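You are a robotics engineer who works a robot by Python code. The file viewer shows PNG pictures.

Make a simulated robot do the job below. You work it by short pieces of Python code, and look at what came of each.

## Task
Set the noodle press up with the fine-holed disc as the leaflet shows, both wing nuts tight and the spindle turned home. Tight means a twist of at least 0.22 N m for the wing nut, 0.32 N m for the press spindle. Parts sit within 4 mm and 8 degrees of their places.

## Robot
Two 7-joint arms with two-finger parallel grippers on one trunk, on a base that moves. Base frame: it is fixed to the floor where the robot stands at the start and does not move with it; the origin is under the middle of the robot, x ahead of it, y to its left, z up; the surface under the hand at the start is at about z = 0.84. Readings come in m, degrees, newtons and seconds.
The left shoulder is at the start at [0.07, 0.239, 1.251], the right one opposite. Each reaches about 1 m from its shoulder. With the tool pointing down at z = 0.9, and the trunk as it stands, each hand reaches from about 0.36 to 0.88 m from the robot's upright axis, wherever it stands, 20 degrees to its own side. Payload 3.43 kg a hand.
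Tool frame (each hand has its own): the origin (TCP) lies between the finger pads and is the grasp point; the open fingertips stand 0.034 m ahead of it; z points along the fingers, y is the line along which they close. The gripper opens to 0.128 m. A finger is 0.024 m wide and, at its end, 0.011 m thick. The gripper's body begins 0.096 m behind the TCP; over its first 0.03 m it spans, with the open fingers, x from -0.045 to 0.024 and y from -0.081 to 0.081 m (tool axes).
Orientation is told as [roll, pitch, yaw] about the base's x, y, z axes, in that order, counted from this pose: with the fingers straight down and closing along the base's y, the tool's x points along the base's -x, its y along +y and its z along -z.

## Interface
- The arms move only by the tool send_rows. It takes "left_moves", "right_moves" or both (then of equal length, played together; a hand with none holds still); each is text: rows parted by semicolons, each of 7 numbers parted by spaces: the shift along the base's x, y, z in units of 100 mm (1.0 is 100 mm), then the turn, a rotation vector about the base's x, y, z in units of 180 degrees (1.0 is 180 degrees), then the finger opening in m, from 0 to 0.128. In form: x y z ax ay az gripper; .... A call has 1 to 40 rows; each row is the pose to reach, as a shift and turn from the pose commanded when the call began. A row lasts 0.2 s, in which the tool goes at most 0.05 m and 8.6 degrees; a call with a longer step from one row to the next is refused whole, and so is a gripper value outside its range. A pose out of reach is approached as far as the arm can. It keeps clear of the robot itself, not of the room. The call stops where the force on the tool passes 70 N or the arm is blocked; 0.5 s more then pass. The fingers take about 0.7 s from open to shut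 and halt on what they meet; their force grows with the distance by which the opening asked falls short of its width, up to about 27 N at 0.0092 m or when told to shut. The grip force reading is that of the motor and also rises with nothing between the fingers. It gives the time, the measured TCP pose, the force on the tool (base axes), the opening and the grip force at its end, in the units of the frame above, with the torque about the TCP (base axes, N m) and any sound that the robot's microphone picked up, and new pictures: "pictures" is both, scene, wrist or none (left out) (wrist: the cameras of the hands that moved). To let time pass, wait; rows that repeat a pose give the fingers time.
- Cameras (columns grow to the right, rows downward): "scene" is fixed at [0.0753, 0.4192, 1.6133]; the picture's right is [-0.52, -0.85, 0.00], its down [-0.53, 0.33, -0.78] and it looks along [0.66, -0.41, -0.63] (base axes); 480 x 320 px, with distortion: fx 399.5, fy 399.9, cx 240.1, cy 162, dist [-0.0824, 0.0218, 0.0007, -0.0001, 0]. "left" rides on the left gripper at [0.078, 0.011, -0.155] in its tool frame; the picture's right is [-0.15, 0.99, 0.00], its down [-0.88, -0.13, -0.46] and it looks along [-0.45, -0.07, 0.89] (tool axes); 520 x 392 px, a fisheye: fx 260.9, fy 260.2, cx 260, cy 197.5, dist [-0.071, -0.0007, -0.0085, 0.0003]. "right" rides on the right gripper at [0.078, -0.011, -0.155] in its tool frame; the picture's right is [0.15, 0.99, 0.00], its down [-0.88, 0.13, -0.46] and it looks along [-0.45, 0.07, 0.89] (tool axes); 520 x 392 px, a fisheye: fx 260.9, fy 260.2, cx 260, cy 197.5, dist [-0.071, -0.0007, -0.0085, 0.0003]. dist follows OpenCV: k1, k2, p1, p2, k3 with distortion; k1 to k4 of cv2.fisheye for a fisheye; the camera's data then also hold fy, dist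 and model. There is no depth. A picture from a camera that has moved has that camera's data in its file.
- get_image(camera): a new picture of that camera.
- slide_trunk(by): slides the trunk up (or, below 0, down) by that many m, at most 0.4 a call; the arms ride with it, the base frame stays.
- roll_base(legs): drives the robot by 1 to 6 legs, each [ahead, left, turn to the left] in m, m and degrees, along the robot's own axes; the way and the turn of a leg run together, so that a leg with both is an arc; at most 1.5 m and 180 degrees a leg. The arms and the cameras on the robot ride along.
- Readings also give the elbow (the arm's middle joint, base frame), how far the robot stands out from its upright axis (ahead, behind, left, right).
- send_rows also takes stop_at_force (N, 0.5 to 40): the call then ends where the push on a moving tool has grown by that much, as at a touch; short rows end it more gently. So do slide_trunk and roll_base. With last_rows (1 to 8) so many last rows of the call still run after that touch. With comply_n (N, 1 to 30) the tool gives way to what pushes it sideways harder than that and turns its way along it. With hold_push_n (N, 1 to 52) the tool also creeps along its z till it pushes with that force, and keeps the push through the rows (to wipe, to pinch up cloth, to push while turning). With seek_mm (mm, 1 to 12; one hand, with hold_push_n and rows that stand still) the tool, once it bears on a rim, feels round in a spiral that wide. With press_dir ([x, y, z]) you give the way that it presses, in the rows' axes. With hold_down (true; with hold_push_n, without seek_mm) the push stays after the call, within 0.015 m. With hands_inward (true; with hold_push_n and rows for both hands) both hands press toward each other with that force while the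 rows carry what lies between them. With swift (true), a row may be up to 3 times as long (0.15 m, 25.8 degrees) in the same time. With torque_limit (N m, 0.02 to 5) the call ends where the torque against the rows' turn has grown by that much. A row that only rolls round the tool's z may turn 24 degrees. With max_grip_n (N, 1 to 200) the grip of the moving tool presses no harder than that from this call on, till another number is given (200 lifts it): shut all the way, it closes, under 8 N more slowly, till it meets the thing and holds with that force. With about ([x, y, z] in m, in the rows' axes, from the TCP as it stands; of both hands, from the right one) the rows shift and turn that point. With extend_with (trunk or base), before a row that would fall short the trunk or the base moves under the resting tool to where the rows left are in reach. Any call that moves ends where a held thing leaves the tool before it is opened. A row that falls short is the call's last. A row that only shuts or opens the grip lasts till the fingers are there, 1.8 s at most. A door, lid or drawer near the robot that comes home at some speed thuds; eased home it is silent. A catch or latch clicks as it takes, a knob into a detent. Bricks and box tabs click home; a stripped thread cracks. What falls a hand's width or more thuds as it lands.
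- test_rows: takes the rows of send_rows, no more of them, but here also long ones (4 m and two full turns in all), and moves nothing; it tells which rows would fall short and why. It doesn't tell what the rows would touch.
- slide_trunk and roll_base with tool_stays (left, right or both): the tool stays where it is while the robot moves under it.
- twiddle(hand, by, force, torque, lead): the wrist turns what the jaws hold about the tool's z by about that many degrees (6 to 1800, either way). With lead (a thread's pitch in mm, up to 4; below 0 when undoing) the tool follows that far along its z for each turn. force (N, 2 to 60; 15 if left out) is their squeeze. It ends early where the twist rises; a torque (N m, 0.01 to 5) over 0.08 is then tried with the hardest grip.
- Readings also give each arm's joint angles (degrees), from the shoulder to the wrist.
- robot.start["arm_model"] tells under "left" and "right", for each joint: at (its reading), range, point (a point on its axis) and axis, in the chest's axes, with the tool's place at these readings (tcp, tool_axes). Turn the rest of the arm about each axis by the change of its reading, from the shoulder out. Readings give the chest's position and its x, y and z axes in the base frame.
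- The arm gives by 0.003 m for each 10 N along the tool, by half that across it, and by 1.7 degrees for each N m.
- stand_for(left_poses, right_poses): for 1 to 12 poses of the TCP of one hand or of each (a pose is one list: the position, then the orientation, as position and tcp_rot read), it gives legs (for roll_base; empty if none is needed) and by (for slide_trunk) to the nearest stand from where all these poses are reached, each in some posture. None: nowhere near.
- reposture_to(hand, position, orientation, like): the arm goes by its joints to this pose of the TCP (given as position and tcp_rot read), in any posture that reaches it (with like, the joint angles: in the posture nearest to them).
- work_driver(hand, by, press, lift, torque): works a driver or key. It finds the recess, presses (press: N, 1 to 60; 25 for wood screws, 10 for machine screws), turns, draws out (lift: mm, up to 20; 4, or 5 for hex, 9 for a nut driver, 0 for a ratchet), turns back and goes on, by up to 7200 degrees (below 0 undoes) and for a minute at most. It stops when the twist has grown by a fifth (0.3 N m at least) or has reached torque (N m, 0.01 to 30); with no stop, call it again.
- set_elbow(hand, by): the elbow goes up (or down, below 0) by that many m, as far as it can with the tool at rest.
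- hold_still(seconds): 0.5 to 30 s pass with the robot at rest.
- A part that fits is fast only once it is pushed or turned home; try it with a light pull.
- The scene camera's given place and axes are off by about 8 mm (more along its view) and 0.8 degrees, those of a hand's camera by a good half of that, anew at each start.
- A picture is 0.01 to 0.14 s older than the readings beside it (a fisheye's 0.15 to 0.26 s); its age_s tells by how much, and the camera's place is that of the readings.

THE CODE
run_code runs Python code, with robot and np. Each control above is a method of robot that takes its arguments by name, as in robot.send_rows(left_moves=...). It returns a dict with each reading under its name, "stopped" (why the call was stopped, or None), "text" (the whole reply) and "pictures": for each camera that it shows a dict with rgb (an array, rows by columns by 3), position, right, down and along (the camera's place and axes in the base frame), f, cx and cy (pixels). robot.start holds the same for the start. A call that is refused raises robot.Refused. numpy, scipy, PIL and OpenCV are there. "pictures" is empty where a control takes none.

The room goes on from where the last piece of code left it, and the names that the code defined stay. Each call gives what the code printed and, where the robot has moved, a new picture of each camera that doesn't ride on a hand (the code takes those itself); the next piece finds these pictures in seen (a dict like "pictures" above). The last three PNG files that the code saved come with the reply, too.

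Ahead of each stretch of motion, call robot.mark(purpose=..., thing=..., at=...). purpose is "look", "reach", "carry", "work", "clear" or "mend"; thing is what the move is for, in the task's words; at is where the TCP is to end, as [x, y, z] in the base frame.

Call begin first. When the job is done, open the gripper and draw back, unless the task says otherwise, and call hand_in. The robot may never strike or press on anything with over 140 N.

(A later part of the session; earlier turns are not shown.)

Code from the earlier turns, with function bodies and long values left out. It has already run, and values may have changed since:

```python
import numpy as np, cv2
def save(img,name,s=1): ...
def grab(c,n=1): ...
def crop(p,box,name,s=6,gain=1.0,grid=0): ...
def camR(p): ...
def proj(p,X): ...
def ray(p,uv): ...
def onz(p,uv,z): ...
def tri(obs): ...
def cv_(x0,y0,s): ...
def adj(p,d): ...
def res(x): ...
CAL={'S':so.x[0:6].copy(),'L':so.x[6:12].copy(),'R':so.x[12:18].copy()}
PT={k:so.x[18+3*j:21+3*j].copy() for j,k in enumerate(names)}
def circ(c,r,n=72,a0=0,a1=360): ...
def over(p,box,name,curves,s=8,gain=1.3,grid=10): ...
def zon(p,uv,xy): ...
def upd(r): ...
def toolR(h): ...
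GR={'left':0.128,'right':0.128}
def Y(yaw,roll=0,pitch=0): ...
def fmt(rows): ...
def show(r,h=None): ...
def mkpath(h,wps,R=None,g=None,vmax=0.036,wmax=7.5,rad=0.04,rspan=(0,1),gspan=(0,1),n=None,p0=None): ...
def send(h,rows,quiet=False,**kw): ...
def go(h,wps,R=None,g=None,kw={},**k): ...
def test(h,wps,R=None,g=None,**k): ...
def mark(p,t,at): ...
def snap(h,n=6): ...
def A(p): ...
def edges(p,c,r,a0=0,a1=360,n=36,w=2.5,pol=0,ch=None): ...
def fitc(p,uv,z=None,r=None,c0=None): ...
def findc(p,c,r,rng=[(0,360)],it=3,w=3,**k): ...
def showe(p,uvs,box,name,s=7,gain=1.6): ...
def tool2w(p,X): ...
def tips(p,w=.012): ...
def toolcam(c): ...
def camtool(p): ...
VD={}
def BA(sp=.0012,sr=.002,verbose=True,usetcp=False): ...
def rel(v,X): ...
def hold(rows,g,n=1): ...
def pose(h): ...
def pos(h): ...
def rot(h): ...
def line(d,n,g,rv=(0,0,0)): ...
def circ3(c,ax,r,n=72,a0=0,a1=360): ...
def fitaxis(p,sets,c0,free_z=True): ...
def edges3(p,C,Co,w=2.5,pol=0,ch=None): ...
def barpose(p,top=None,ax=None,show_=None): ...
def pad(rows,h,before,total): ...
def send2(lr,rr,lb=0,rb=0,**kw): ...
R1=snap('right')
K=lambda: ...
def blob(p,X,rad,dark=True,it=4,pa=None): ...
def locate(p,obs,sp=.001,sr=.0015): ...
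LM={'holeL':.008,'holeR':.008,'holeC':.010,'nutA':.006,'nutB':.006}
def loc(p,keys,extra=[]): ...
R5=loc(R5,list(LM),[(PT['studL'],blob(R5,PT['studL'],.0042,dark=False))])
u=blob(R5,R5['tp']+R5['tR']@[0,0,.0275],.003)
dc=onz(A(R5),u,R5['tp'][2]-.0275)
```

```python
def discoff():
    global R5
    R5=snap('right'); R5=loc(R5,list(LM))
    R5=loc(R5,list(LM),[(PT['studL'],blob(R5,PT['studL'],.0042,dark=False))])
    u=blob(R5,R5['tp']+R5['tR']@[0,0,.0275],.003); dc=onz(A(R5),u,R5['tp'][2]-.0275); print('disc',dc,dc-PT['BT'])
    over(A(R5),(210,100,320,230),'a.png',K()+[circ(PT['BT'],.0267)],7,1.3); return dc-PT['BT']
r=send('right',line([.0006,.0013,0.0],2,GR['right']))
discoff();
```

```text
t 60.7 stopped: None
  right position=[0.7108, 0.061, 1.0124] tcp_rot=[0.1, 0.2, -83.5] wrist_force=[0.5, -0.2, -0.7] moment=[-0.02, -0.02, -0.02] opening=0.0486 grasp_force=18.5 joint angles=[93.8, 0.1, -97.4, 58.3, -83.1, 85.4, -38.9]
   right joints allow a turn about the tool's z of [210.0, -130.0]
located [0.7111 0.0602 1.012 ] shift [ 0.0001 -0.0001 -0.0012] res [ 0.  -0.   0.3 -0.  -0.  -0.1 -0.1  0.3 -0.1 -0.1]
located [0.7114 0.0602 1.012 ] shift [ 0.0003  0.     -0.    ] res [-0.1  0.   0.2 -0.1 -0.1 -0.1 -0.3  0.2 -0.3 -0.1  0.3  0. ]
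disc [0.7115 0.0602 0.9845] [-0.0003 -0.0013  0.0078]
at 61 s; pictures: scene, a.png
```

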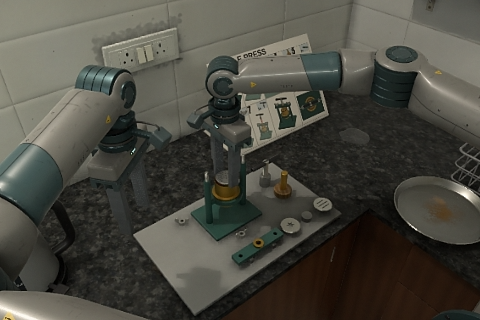

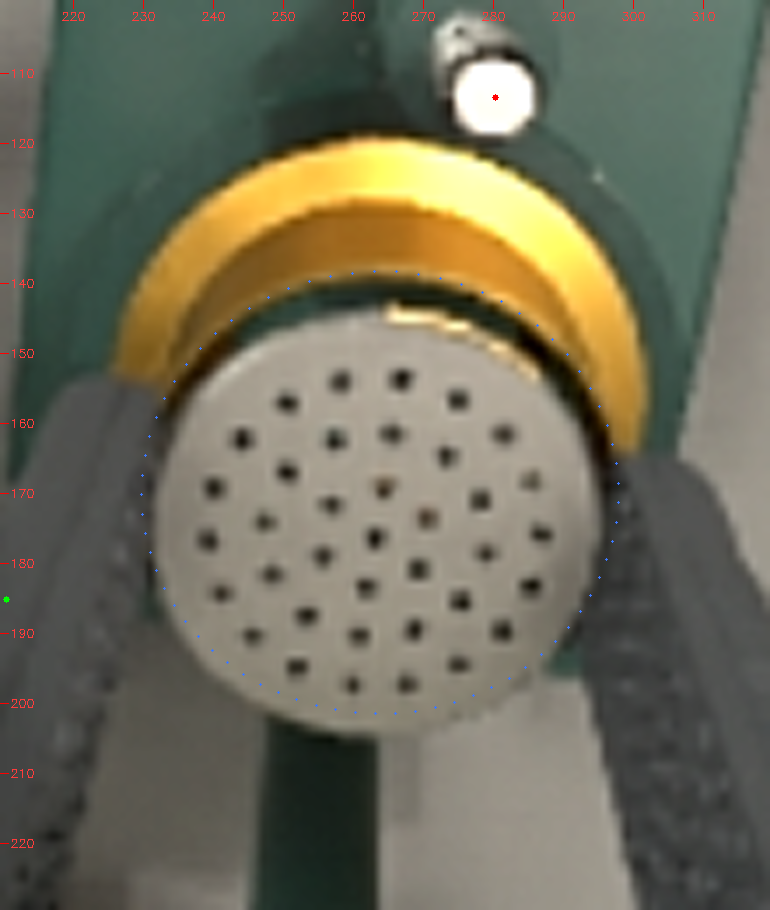

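```python
r=upd(robot.hold_still(seconds=1.0)); show(r,'right'); print(r['chest position'],r['chest axes'])
discoff();
```

```text
t 61.7 stopped: None
  right position=[0.7107, 0.062, 1.0121] tcp_rot=[0.1, 0.2, -83.4] wrist_force=[0.3, -0.1, -0.4] moment=[0.03, -0.02, 0.01] opening=0.0486 grasp_force=18.1 joint angles=[93.8, 0.1, -97.4, 58.3, -83.0, 85.4, -38.8]
   left_mean force [0.11, -0.26, 0.09]
   right_mean force [-0.07, -0.11, -0.89]
[0.007, 0.002, 1.2492] [[1.0, 0.0, -0.0049], [0.0, 1.0, -0.0016], [0.0049, 0.0016, 1.0]]
located [0.7107 0.0606 1.0124] shift [ 0.0001  0.001  -0.0004] res [-0.2 -0.1  0.1  0.1  0.2 -0.1 -0.   0.   0.1 -0.1]
located [0.7111 0.0609 1.0126] shift [0.0003 0.0003 0.0002] res [-0.3  0.   0.   0.1  0.1  0.  -0.2  0.1 -0.1 -0.   0.2 -0.1]
disc [0.7111 0.0608 0.9851] [-0.0007 -0.0006  0.0084]
at 62 s; pictures: scene, a.png
```

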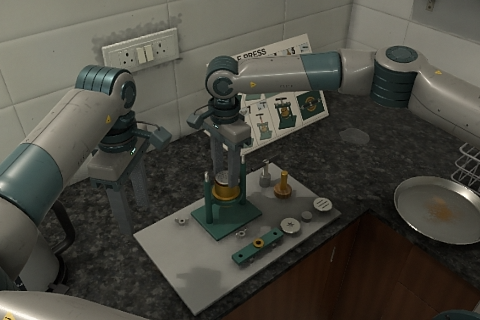

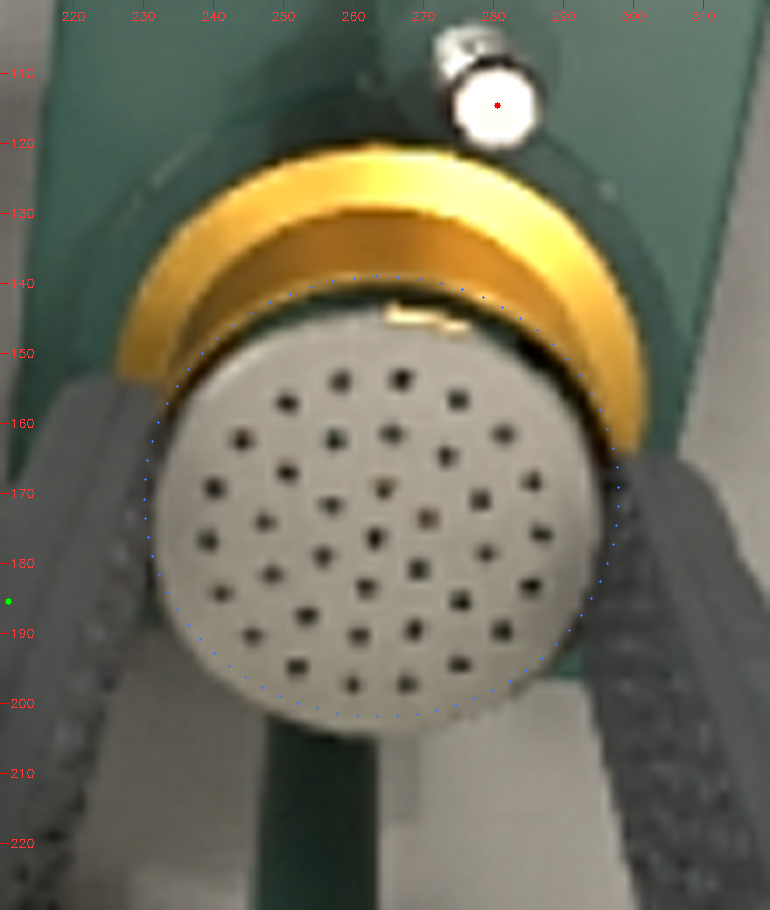

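```python
def still(rows,n=2): return np.vstack([rows]+[rows[-1]]*n)
r=send('right',still(line([.0006,.0004,-0.001],1,GR['right']),3))
d=discoff()
if np.hypot(d[0],d[1])<.0007:
    mark('clear','fine-holed disc',pos('right'))
    r=send('right',still(line([0,0,0],1,.062),2))
    R6=snap('right'); crop(R6,(210,100,320,230),'b.png',7,1.8,10); print(r['text'])
```

```text
t 63.1 stopped: None
  right position=[0.7126, 0.063, 1.0129] tcp_rot=[0.1, 0.2, -83.4] wrist_force=[-0.3, 0.1, 0.2] moment=[-0.02, 0.0, 0.01] opening=0.0486 grasp_force=18.5 joint angles=[93.8, -0.1, -97.4, 58.0, -83.1, 85.4, -39.0]
   left_mean force [0.2, -0.17, -0.02]
   right_mean force [-0.06, -0.37, -0.57]
   right joints allow a turn about the tool's z of [210.0, -130.0]
located [0.7119 0.0611 1.0122] shift [ 0.0006  0.0003 -0.0011] res [ 0.1 -0.2 -0.1  0.2  0.1 -0.1 -0.2  0.3  0.2 -0.1]
located [0.7121 0.0613 1.0122] shift [ 0.0002  0.0002 -0.    ] res [-0.  -0.1 -0.1  0.2 -0.  -0.1 -0.3  0.3  0.1 -0.1  0.1 -0.1]
disc [0.7121 0.0612 0.9847] [ 0.0004 -0.0002  0.0079]
t 64.1 stopped: None
  right position=[0.7132, 0.0631, 1.0123] tcp_rot=[0.0, 0.2, -83.4] wrist_force=[0.8, 1.0, -0.5] moment=[-0.03, -0.01, 0.03] opening=0.0623 grasp_force=0.1 joint angles=[93.7, -0.2, -97.4, 57.7, -83.0, 85.4, -39.1]
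   left_mean force [-0.02, -0.06, 0.03]
   right_mean force [0.13, 0.29, -0.12]
   right joints allow a turn about the tool's z of [210.0, -130.0]
time_s: 64.1
left_position: [0.6186, 0.3123, 1.098]
left_tcp_rot: [-0.2, 0.1, 45.2]
left_wrist_force: [-1.0, 0.0, -0.5]
left_mean force: [-0.02, -0.06, 0.03]
left_moment: [-0.02, 0.0, 0.0]
left_opening: 0.0617
left_grasp_force: 0.2
left_joint angles: [96.3, 49.2, -85.5, 98.1, -84.6, 98.3, -85.3]
left_elbow: [0.3716, 0.5419, 1.2876]
right_position: [0.7132, 0.0631, 1.0123]
right_tcp_rot: [0.0, 0.2, -83.4]
right_wrist_force: [0.8, 1.0, -0.5]
right_mean force: [0.13, 0.29, -0.12]
right_moment: [-0.03, -0.01, 0.03]
right_opening: 0.0623
right_grasp_force: 0.1
right_joint angles: [93.7, -0.2, -97.4, 57.7, -83.0, 85.4, -39.1]
right_elbow: [0.5001, -0.2065, 1.2722]
right joints allow a turn about the tool's z of: [210.0, -130.0]
trunk travel left (down, up): [-0.73, 0.21]
robot x, y, heading: [-0.0017, 0.0029, 0.0]
stands out: [0.779, 0.299, 0.621, 0.299]
chest position: [0.0069, 0.002, 1.2492]
chest axes: [[1.0, 0.0, -0.0048], [0.0, 1.0, -0.0016], [0.0048, 0.0016, 1.0]]
at 64 s; pictures: scene, a.png, b.png
```

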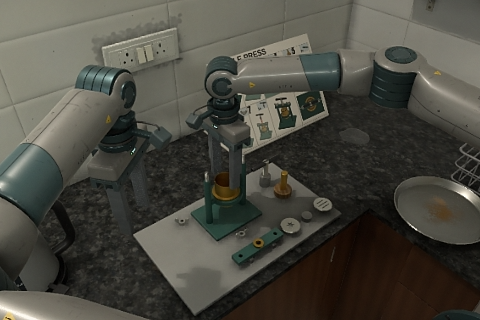

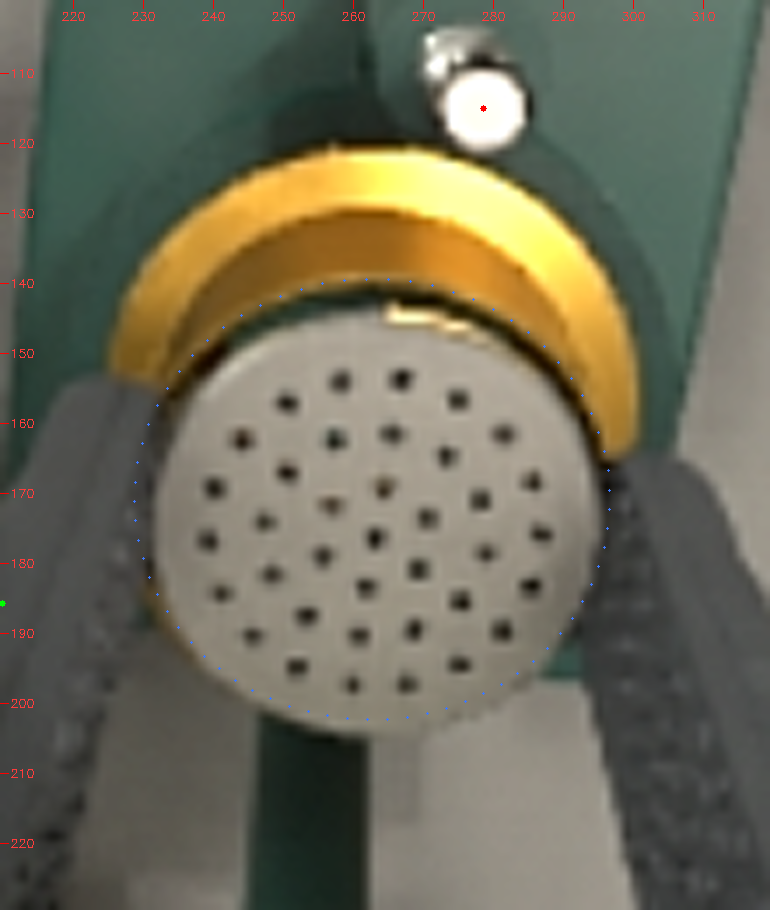

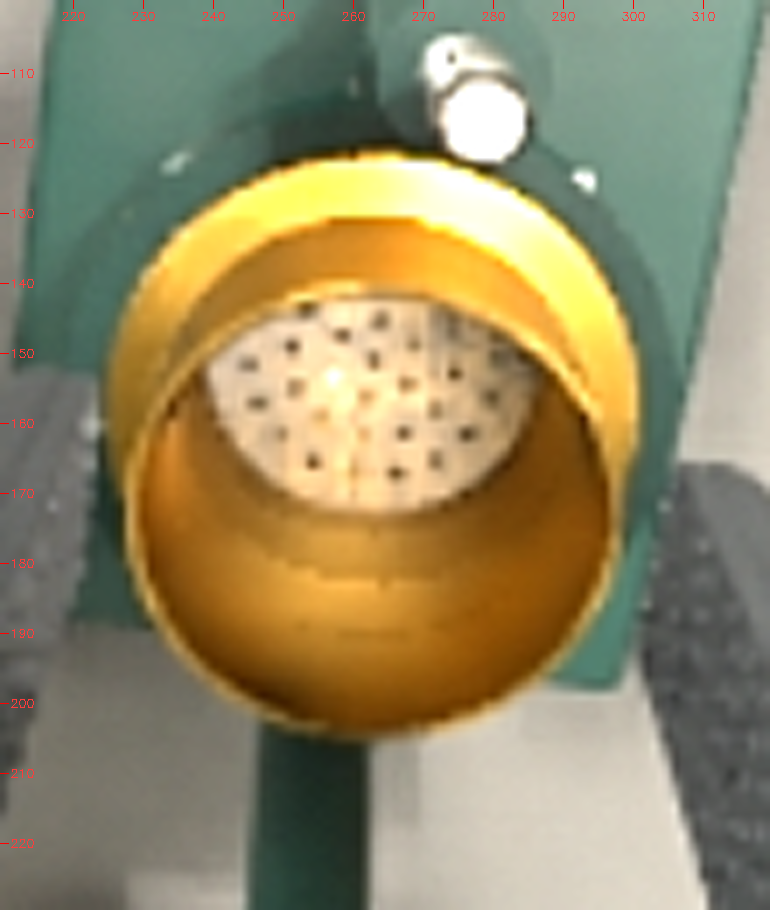

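```python
R6=loc(R6,list(LM)); R6=loc(R6,list(LM),[(PT['studL'],blob(R6,PT['studL'],.0042,dark=False))])
a_=cv_(210,100,7)
print('centre hole',zon(A(R6),a_(366,396),PT['BT']))
ho=[a_(*v) for v in [(341,381),(402,379),(458,400),(504,433),(532,482),(541,534),(531,586),(503,630),(460,664),(407,684),(353,685),(297,667),(253,636),(221,593),(208,540),(214,488),(242,440),(288,402)]]
q,sd=fitc(R5,np.array(ho),z=R5['tp'][2]-.0275); print(q,sd)
ho2=np.array([a_(*v) for v in [(248,364),(258,403),(281,435),(313,461),(354,473),(397,472),(436,459),(469,433),(492,398),(499,357)]])
print(fitc(R6,ho2,r=q[3],c0=[.712,.061,.915]))
x,sd=fitaxis(R6,[(ho2,0,q[3])],np.array([.712,.061,.915])); print(x[:3],np.degrees(x[3:]),sd)
pl=PT['plung']; sp=PT['spin']; pa=adj(R1,CAL['R']+VD['R1'])
ud=np.array([-np.sin(np.radians(6.5)),np.cos(np.radians(6.5)),0])
over(pa,(330,150,480,270),'b.png',[circ(pl,.009),circ([pl[0],pl[1],.868],.0243),circ([pl[0],pl[1],.852],.0243),circ([sp[0],sp[1],.885],.015),circ([sp[0],sp[1],.885],.006),circ(sp,.0075),sp-[0,0,.006]+np.outer(np.linspace(-.05,.05,21),ud)],8,1.5);
```

```text
located [0.7118 0.0623 1.0122] shift [ 0.0004  0.0003 -0.0013] res [-0.   0.  -0.1  0.1  0.2 -0.2 -0.2  0.2  0.1 -0.1]
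located [0.7118 0.0622 1.0119] shift [ 0.     -0.0001 -0.0002] res [-0.1 -0.  -0.1  0.1  0.2 -0.2 -0.1  0.1  0.1 -0.1  0.   0. ]
centre hole [0.711  0.0613 0.9327]
[0.712  0.0614 0.9847 0.018 ] 9.147017717874447e-05
(array([0.7121, 0.0618, 0.9156, 0.018 ]), np.float64(7.912597036113008e-05))
[0.7121 0.0616 0.9153] [ 0.1565 -1.293 ] 7.824953887550572e-05
at 64 s; pictures: b.png
```

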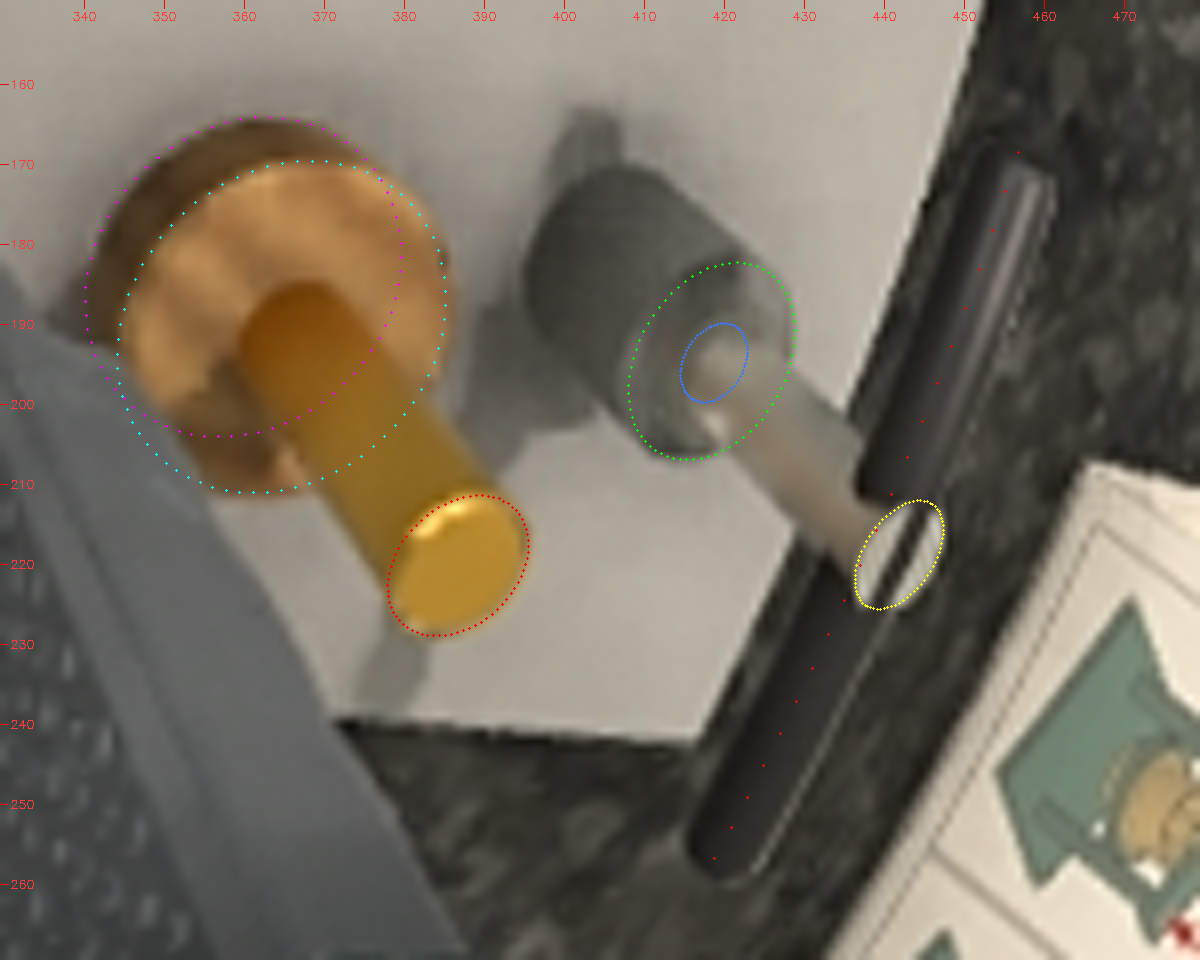

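```python
p=pos('right'); t=PT['plung']+[0,0,.034-.013]
mark('reach','plunger',t)
rows=mkpath('right',[[p[0],p[1],1.09],[t[0],t[1],1.08],t],Y(-83.5),.034,gspan=(.35,.6),rad=.05,vmax=.032,p0=R6['tp'])
r=send('right',still(rows,1))
R7=snap('right'); print(R7['tp'])
LM.update(star=.015)
R7=loc(R7,['star','holeR'])
q,sd,e=findc(R7,PT['plung'],.009,[(-200,20)],w=2); print(q,sd,(q[:3]-R7['tp'])@R7['tR'],(PT['plung']-R7['tp'])@R7['tR'])
over(A(R7),(190,90,400,275),'a.png',K()+[circ(pl,.009),circ([pl[0],pl[1],.868],.0243)],6,1.3);
```

```text
t 67.8 stopped: None
  right position=[0.7027, -0.1131, 0.9469] tcp_rot=[0.4, 0.0, -83.3] wrist_force=[0.4, 0.0, -0.8] moment=[-0.01, -0.01, 0.03] opening=0.0354 grasp_force=0.1 joint angles=[90.5, 21.7, -101.2, 77.4, -87.5, 78.9, -41.2]
   right joints allow a turn about the tool's z of [210.0, -130.0]
[ 0.7027 -0.1139  0.9484]
located [ 0.7025 -0.1139  0.9485] shift [-0.0002 -0.      0.0001] res [ 0.3  0.  -0.4 -0.1]
[ 0.7013 -0.1147  0.9265  0.008 ] 0.0003062718277810443 [-0.0006 -0.0015  0.022 ] [ 0.0001 -0.0016  0.022 ]
at 68 s; pictures: scene, a.png
```

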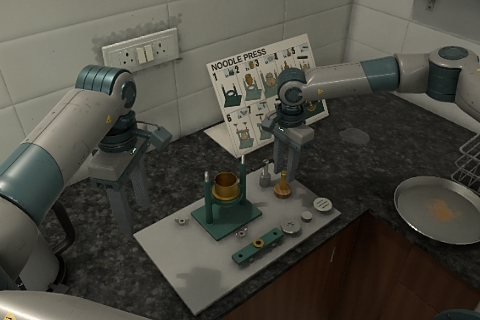

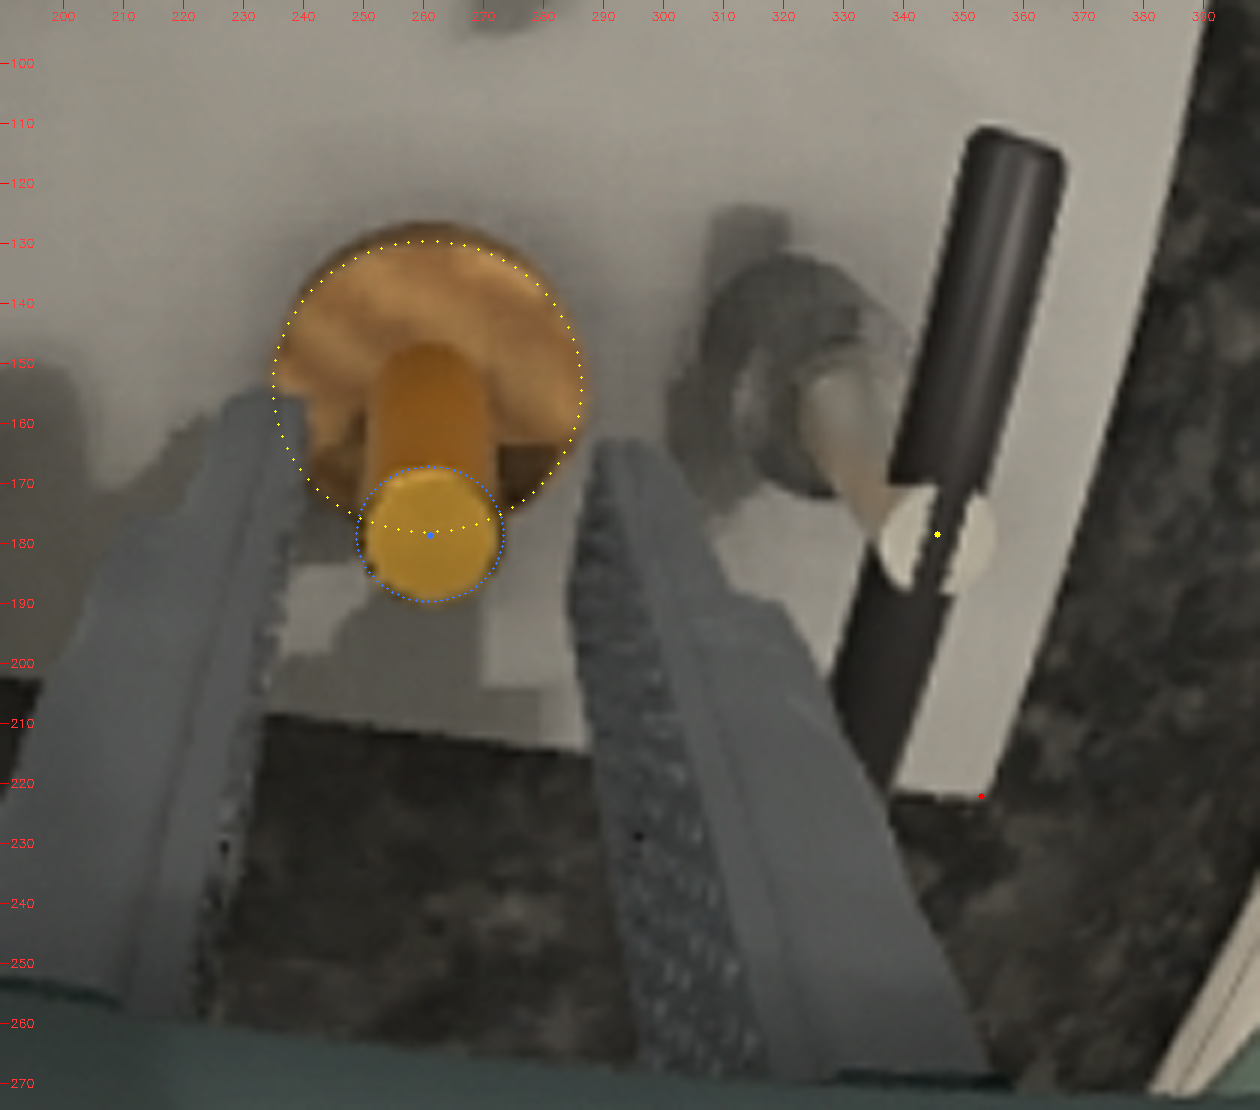

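```python
rows=np.array([[-.014,-.004,-.008,0,0,0,.026],[-.014,-.004,-.008,0,0,0,.020],[-.014,-.004,-.008,0,0,0,.0]])
r=send('right',rows)
R8=snap('right'); R8=loc(R8,['star','holeR']); crop(R8,(210,100,320,230),'b.png',6,1.5,10)
if .013<r['right_opening']<.021:
    p=R8['tp']; c=PT['BT']
    mark('carry','plunger',[c[0],c[1],1.014])
    rows=mkpath('right',[[p[0],p[1],1.15],[c[0],c[1],1.15],[c[0],c[1],1.086]],Y(-83.5),rad=.04,vmax=.032,p0=p)
    r=send('right',still(rows,2))
    R9=snap('right'); R9=loc(R9,['holeL','holeR','holeC','nutA','nutB'])
    over(A(R9),(190,90,340,275),'a.png',K()+[circ(PT['BT'],.0267)],6,1.3)
    L10=snap('left'); crop(L10,(10,60,130,160),'c.png',8,1.6,10)
```

```text
t 68.8 stopped: None
  right position=[0.6992, -0.1133, 0.948] tcp_rot=[0.4, 0.0, -83.9] wrist_force=[0.5, -0.2, 0.7] moment=[-0.03, -0.03, 0.0] opening=0.0171 grasp_force=27.6 joint angles=[90.6, 21.9, -101.2, 77.9, -87.5, 79.0, -40.4]
   left_mean force [0.32, -0.05, 0.18]
   right_mean force [-0.12, 0.19, 0.37]
   right joints allow a turn about the tool's z of [210.0, -130.0]
located [ 0.7002 -0.114   0.9476] shift [ 0.0012  0.0003 -0.0005] res [ 0.5 -0.  -0.2  0. ]
t 73.2 stopped: None
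  right position=[0.7118, 0.0638, 1.0831] tcp_rot=[0.0, 0.3, -83.4] wrist_force=[-0.4, 0.6, -1.6] moment=[0.01, 0.01, 0.02] opening=0.0171 grasp_force=27.4 joint angles=[99.2, -0.5, -95.6, 56.2, -79.1, 90.0, -40.2]
   left_mean force [-0.3, 0.19, -0.27]
   right_mean force [0.07, 0.44, -1.72]
   right joints allow a turn about the tool's z of [220.0, -130.0]
located [0.7127 0.0617 1.0841] shift [ 0.0011 -0.0007 -0.0005] res [ 0.   0.   0.   0.   0.1 -0.1 -0.1  0.2  0.1  0.1]
at 73 s; pictures: scene, b.png, a.png, c.png
```

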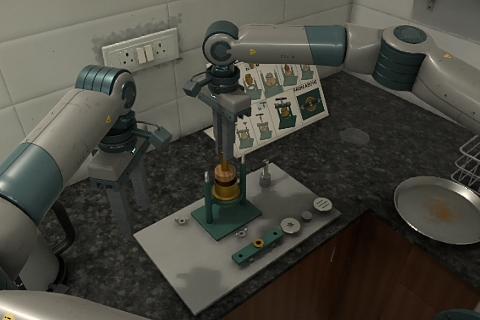

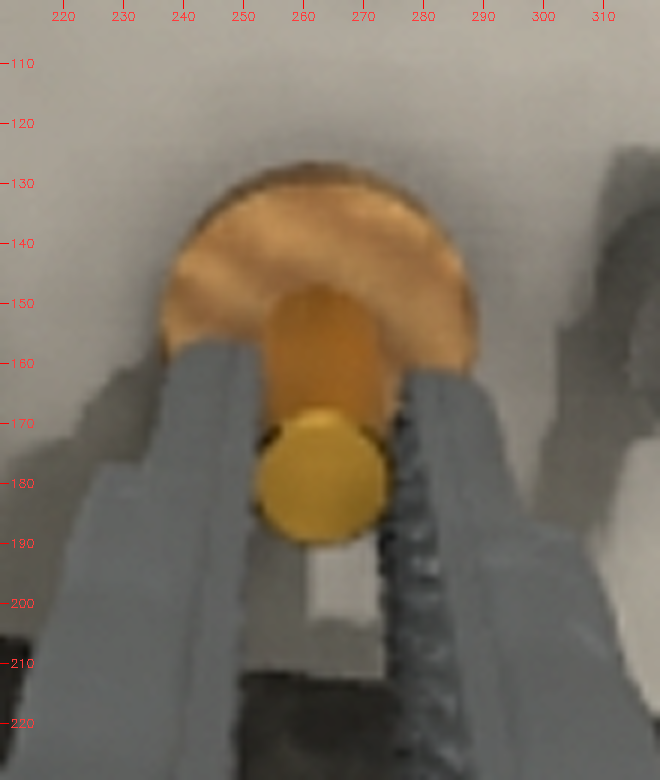

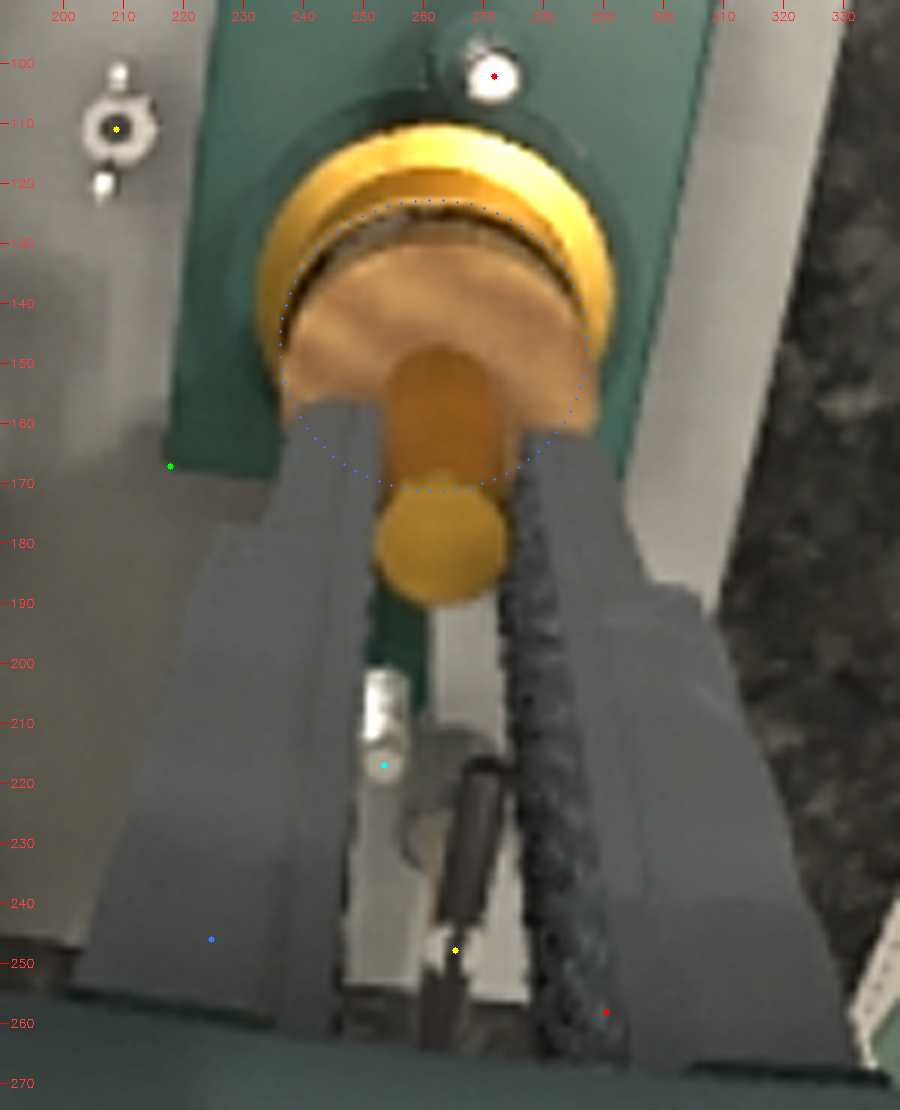

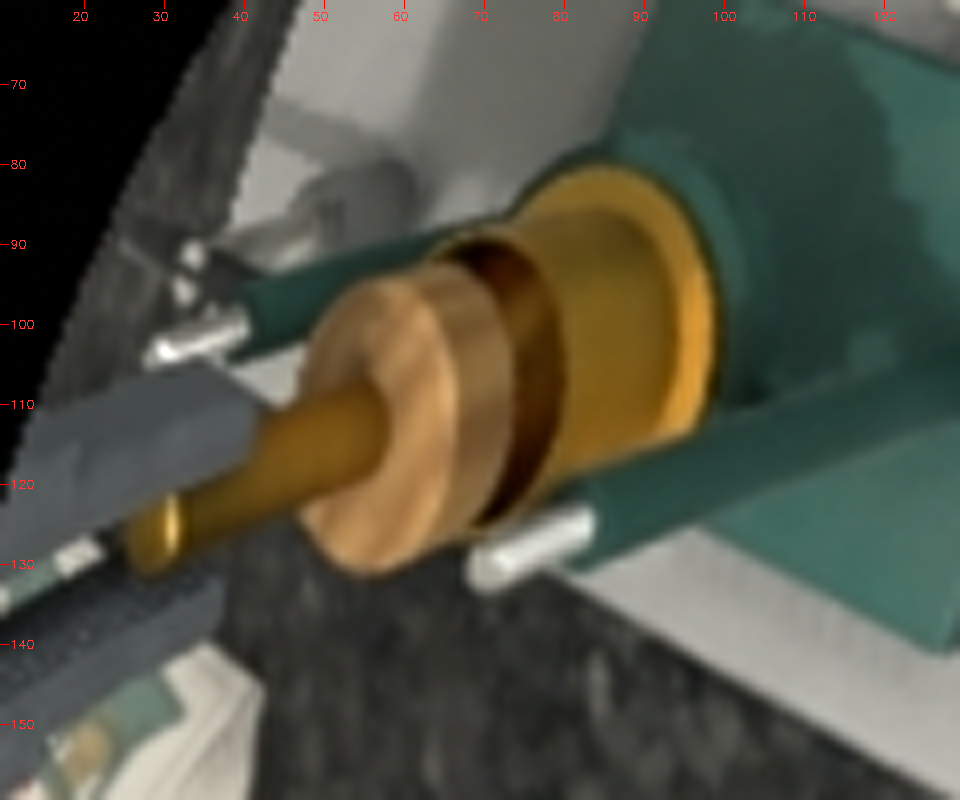

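```python
q,sd,e=findc(R8,[pl[0],pl[1],.868],.0243,[(-5,25),(155,185)],it=1,w=2); 
q,sd,e=findc(R8,[pl[0],pl[1],.868],.0243,[(0,180)],pol=-1,ch=[1,0,-.7],w=2); print(q,sd)
hp=(q[:3]-R8['tp'])@R8['tR']; print(hp)
hc=R9['tp']+R9['tR']@hp; print('head',hc,hc-PT['BT'])
d=PT['BT']-hc
if np.hypot(d[0],d[1])<.002:
    rows=line([0,0,-.075],15,0.0); rows[:,0]=d[0]*10; rows[:,1]=d[1]*10
    rows=np.vstack([[d[0]*10,d[1]*10,-.02,0,0,0,0],rows])
    r=send('right',rows,stop_at_force=5)
    R10=snap('right'); R10=loc(R10,['holeL','holeR','holeC','nutA','nutB'])
    over(A(R10),(190,90,340,275),'a.png',K()+[circ(PT['BT'],.0267)],6,1.3)
```

```text
[ 0.7002 -0.1139  0.868   0.0246] 0.00038747176089996274
[ 0.0002 -0.0004  0.0796]
head [0.7122 0.0622 1.0045] [0.0004 0.0007 0.0277]
t 76.9 stopped: None
  right position=[0.71, 0.0611, 1.01] tcp_rot=[0.1, 0.3, -83.4] wrist_force=[1.3, 0.0, -1.7] moment=[-0.02, -0.09, -0.04] opening=0.0171 grasp_force=27.1 joint angles=[93.8, 0.2, -98.0, 58.5, -82.6, 84.7, -38.8]
   right joints allow a turn about the tool's z of [210.0, -130.0]
located [0.711  0.0603 1.0109] shift [ 0.0004  0.0005 -0.0008] res [ 0.1 -0.   0.   0.2  0.1 -0.2 -0.1  0.1 -0.  -0.1]
at 77 s; pictures: scene, a.png
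```

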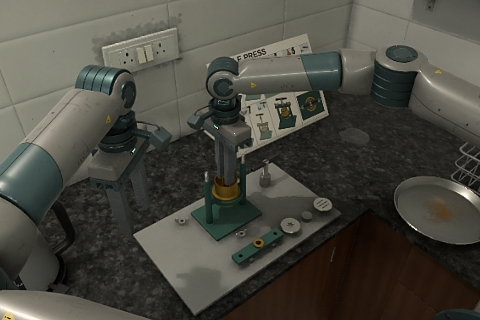

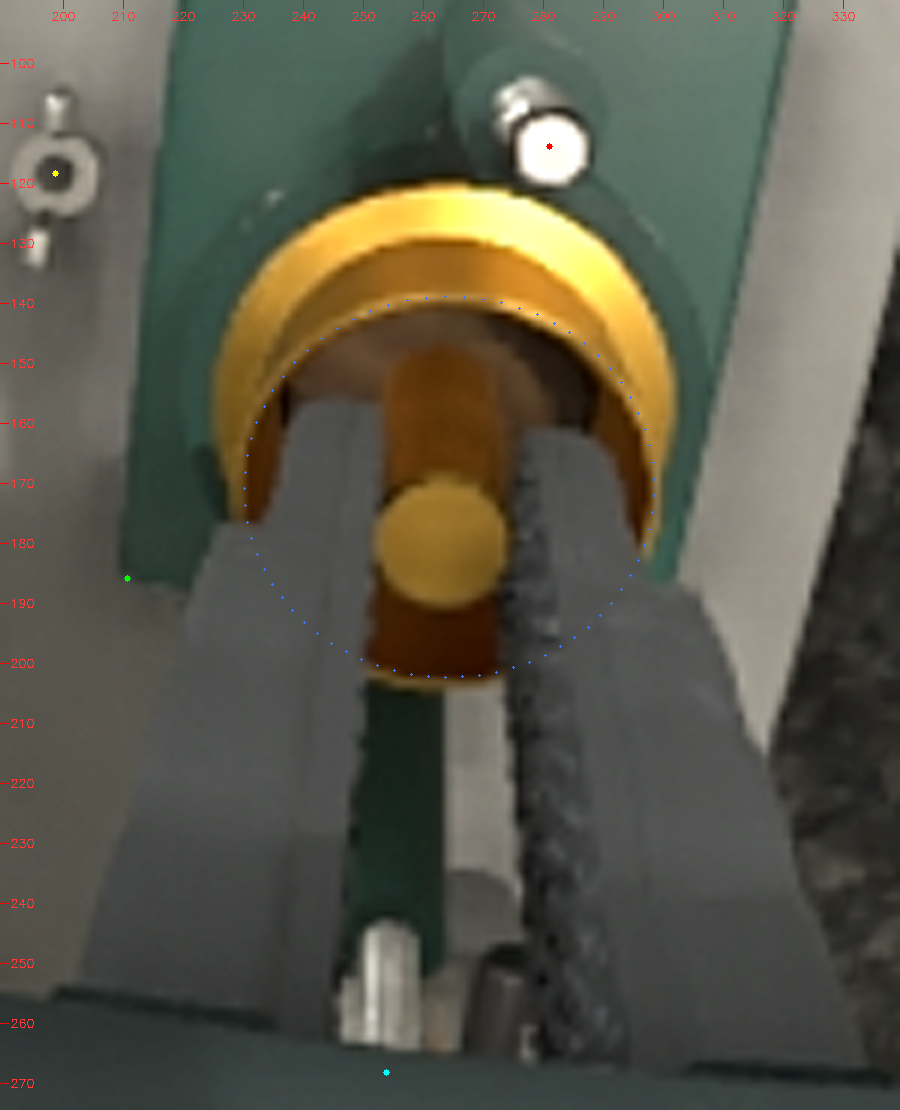

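```python
rows=line([0,0,-.006],4,0.0); rows[:,0]=.008; rows[:,1]=.008
r=send('right',rows,stop_at_force=3.5)
R10=snap('right'); R10=loc(R10,['holeL','holeR','holeC','nutA','nutB'])
over(A(R10),(190,90,340,275),'a.png',K()+[circ(PT['BT'],.0267)],5,1.3);
```

```text
t 78.2 stopped: stopped in row 4 (right hand): the force on the tool changed by as much as was asked; the commanded pose now lies on the row's line, as far along as the tool got
  right position=[0.7109, 0.0615, 1.0087] tcp_rot=[0.1, 0.2, -83.4] wrist_force=[1.2, -0.5, 0.9] moment=[-0.01, -0.04, 0.01] opening=0.0171 grasp_force=26.4 joint angles=[93.7, 0.1, -98.0, 58.2, -82.7, 84.7, -39.0]
   right joints allow a turn about the tool's z of [210.0, -130.0]
   stopped in row 4 (right hand) the force on the tool changed by as much as was asked; the commanded pose now lies on the row's line, as far along as the tool got
located [0.711  0.0605 1.0093] shift [ 0.0002 -0.0005 -0.0009] res [-0.  -0.1 -0.   0.2  0.2 -0.2 -0.2  0.3 -0.  -0. ]
at 78 s; pictures: scene, a.png
```

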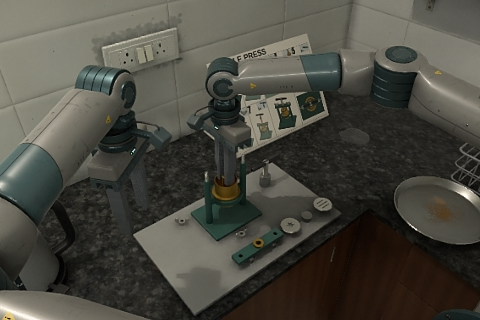

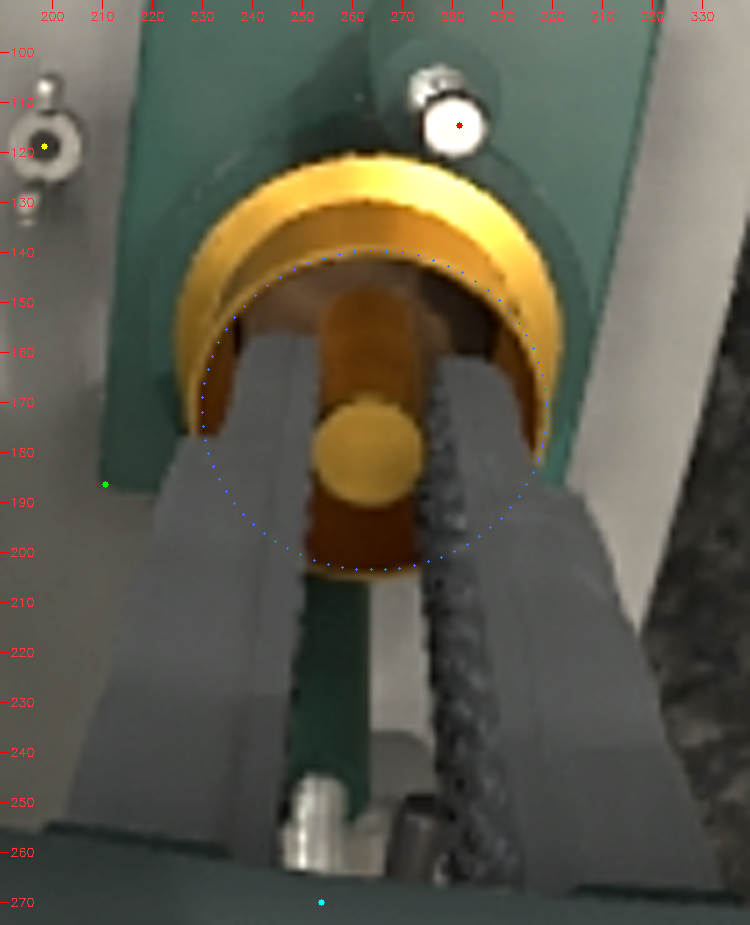

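```python
p=R10['tp']; hc=(PT['holeL']+PT['holeR'])/2; t=np.array([hc[0],hc[1],.898])
dv=PT['holeL']-PT['holeR']; yb=np.degrees(np.arctan2(-dv[0],dv[1])); dv=PT['studL']-PT['studR']; ys=np.degrees(np.arctan2(-dv[0],dv[1])); print(hc,yb,ys)
mark('clear','plunger',[p[0],p[1],1.05])
r=send('right',line([0,0,0],1,.0215),quiet=True)
mark('reach','crossbar',t)
rows=mkpath('right',[[p[0],p[1],1.06],[t[0],.05,1.04],t],Y(yb-90),.044,gspan=(.1,.5),rad=.04,vmax=.03,p0=p)
r=send('right',still(rows,1))
R11=snap('right'); R11=loc(R11,['holeL','holeR','holeC','nutB'])
print((hc-R11['tp'])@R11['tR'])
over(A(R11),(170,50,380,275),'a.png',K()+tips(R11),5,1.3);
```

```text
[0.5707 0.0572 0.8751] 6.465101363338491 6.5547524450704
t 82.2 stopped: None
  right position=[0.5708, 0.0595, 0.8982] tcp_rot=[-0.3, 0.1, -83.3] wrist_force=[-0.1, -1.0, 0.4] moment=[0.02, 0.03, 0.02] opening=0.0443 grasp_force=0.1 joint angles=[87.5, 7.4, -104.4, 90.3, -92.5, 75.1, -13.1]
   right joints allow a turn about the tool's z of [180.0, -150.0]
located [0.5711 0.0581 0.899 ] shift [ 0.0018 -0.0009  0.0008] res [-0.2 -0.   0.1  0.2  0.3  0.  -0.  -0.1]
[-0.001  -0.0004  0.0239]
at 82 s; pictures: scene, a.png
```

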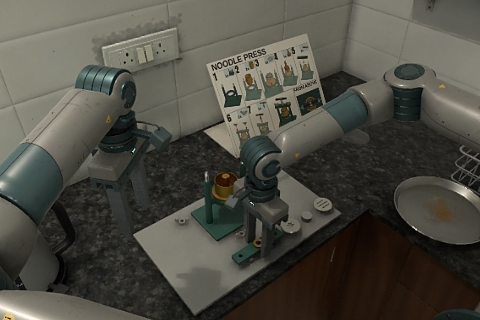

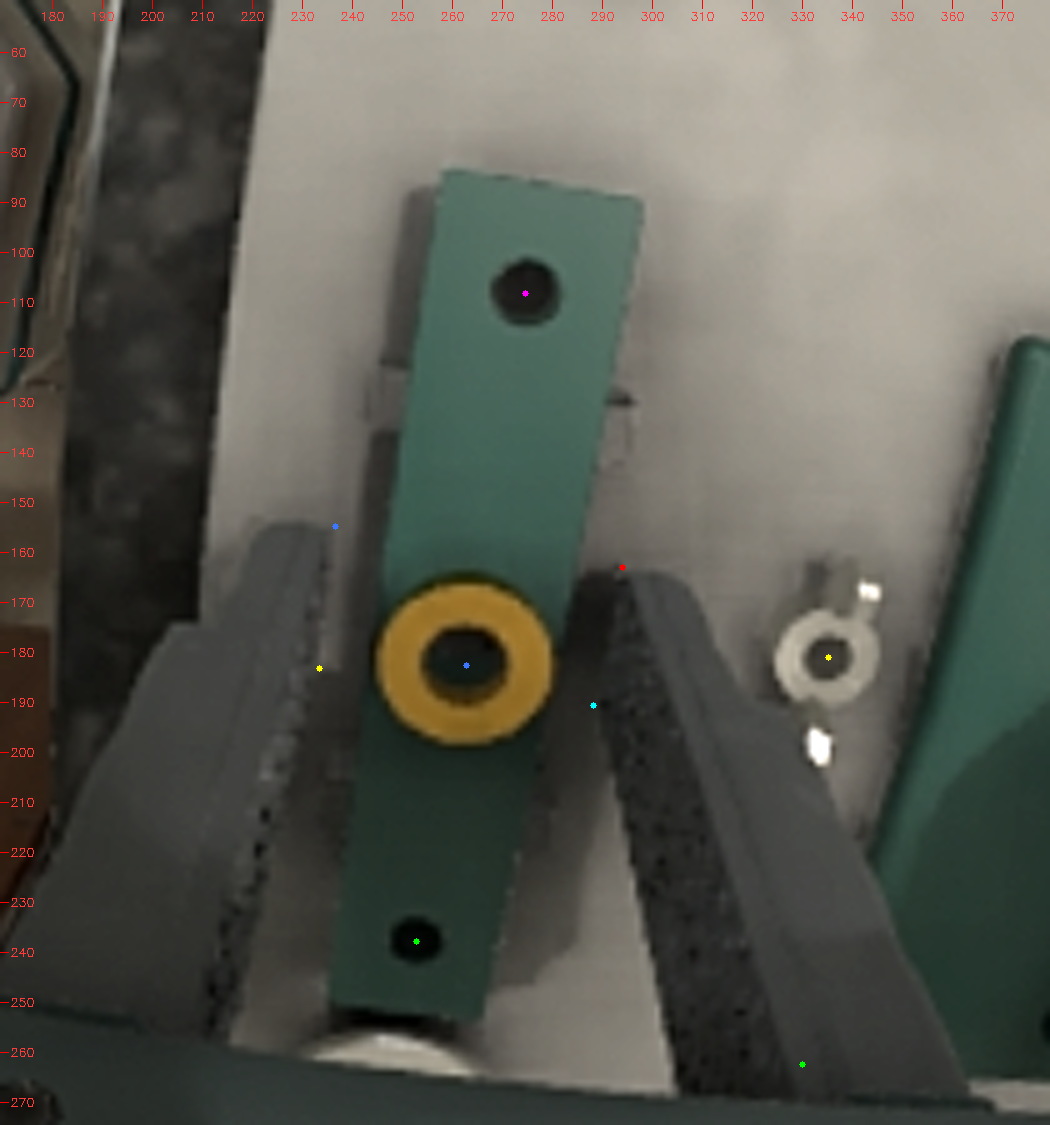

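```python
rows=np.array([[-.003,-.006,-.012,0,0,0,.036],[-.003,-.006,-.012,0,0,0,.029],[-.003,-.006,-.012,0,0,0,.0]])
r=send('right',rows)
R12=snap('right'); R12=loc(R12,['holeL','holeR','holeC','nutB'])
HT={k:(PT[k]-R12['tp'])@R12['tR'] for k in('holeL','holeR','holeC')}; print(HT)
if .021<r['right_opening']<.03:
    p=R12['tp']; c=PT['ring']
    mark('carry','crossbar',[c[0],c[1],1.035])
    rows=mkpath('right',[[p[0],p[1],1.10],[c[0],c[1],1.11],[c[0],c[1],1.072]],Y(ys-90),rad=.05,vmax=.03,p0=p)
    r=send('right',still(rows,2))
    R13=snap('right'); R13=loc(R13,['nutA','nutB','star'])
    over(A(R13),(190,50,350,275),'a.png',K(),5,1.3)
    L10=snap('left'); crop(L10,(5,70,125,160),'b.png',9,1.6,10)
    S5=snap('scene');crop(S5,(190,135,260,205),'c.png',12,1.5,10)
```

```text
t 82.9 stopped: None
  right position=[0.5719, 0.0581, 0.8962] tcp_rot=[-0.5, 0.1, -83.3] wrist_force=[-0.8, -0.9, 2.0] moment=[-0.02, -0.01, 0.05] opening=0.028 grasp_force=27.0 joint angles=[87.4, 7.4, -104.4, 90.1, -92.4, 75.1, -13.3]
   left_mean force [0.11, 0.19, -0.31]
   right_mean force [-0.46, -0.31, 0.65]
   right joints allow a turn about the tool's z of [180.0, -150.0]
located [0.5711 0.0574 0.8968] shift [ 0.001   0.0017 -0.0013] res [-0.1 -0.   0.2  0.   0.2 -0.  -0.2 -0.1]
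{'holeL': array([0.0538, 0.    , 0.0218]), 'holeR': array([-0.0543, -0.0004,  0.0216]), 'holeC': array([-0.0003, -0.0001,  0.0157])}
t 86.8 stopped: None
  right position=[0.7133, 0.0639, 1.0715] tcp_rot=[0.1, 0.0, -83.3] wrist_force=[-0.5, 0.2, -3.0] moment=[0.01, 0.0, 0.0] opening=0.028 grasp_force=26.7 joint angles=[97.8, -0.5, -94.8, 56.8, -81.2, 89.8, -39.7]
   left_mean force [0.65, 0.01, -0.27]
   right_mean force [0.07, -0.01, -3.28]
   right joints allow a turn about the tool's z of [230.0, -130.0]
located [0.7128 0.0622 1.0716] shift [ 0.0002  0.0005 -0.0004] res [ 0.   0.1 -0.1 -0.1  0.2 -0.1]
at 87 s; pictures: scene, a.png, b.png, c.png
```

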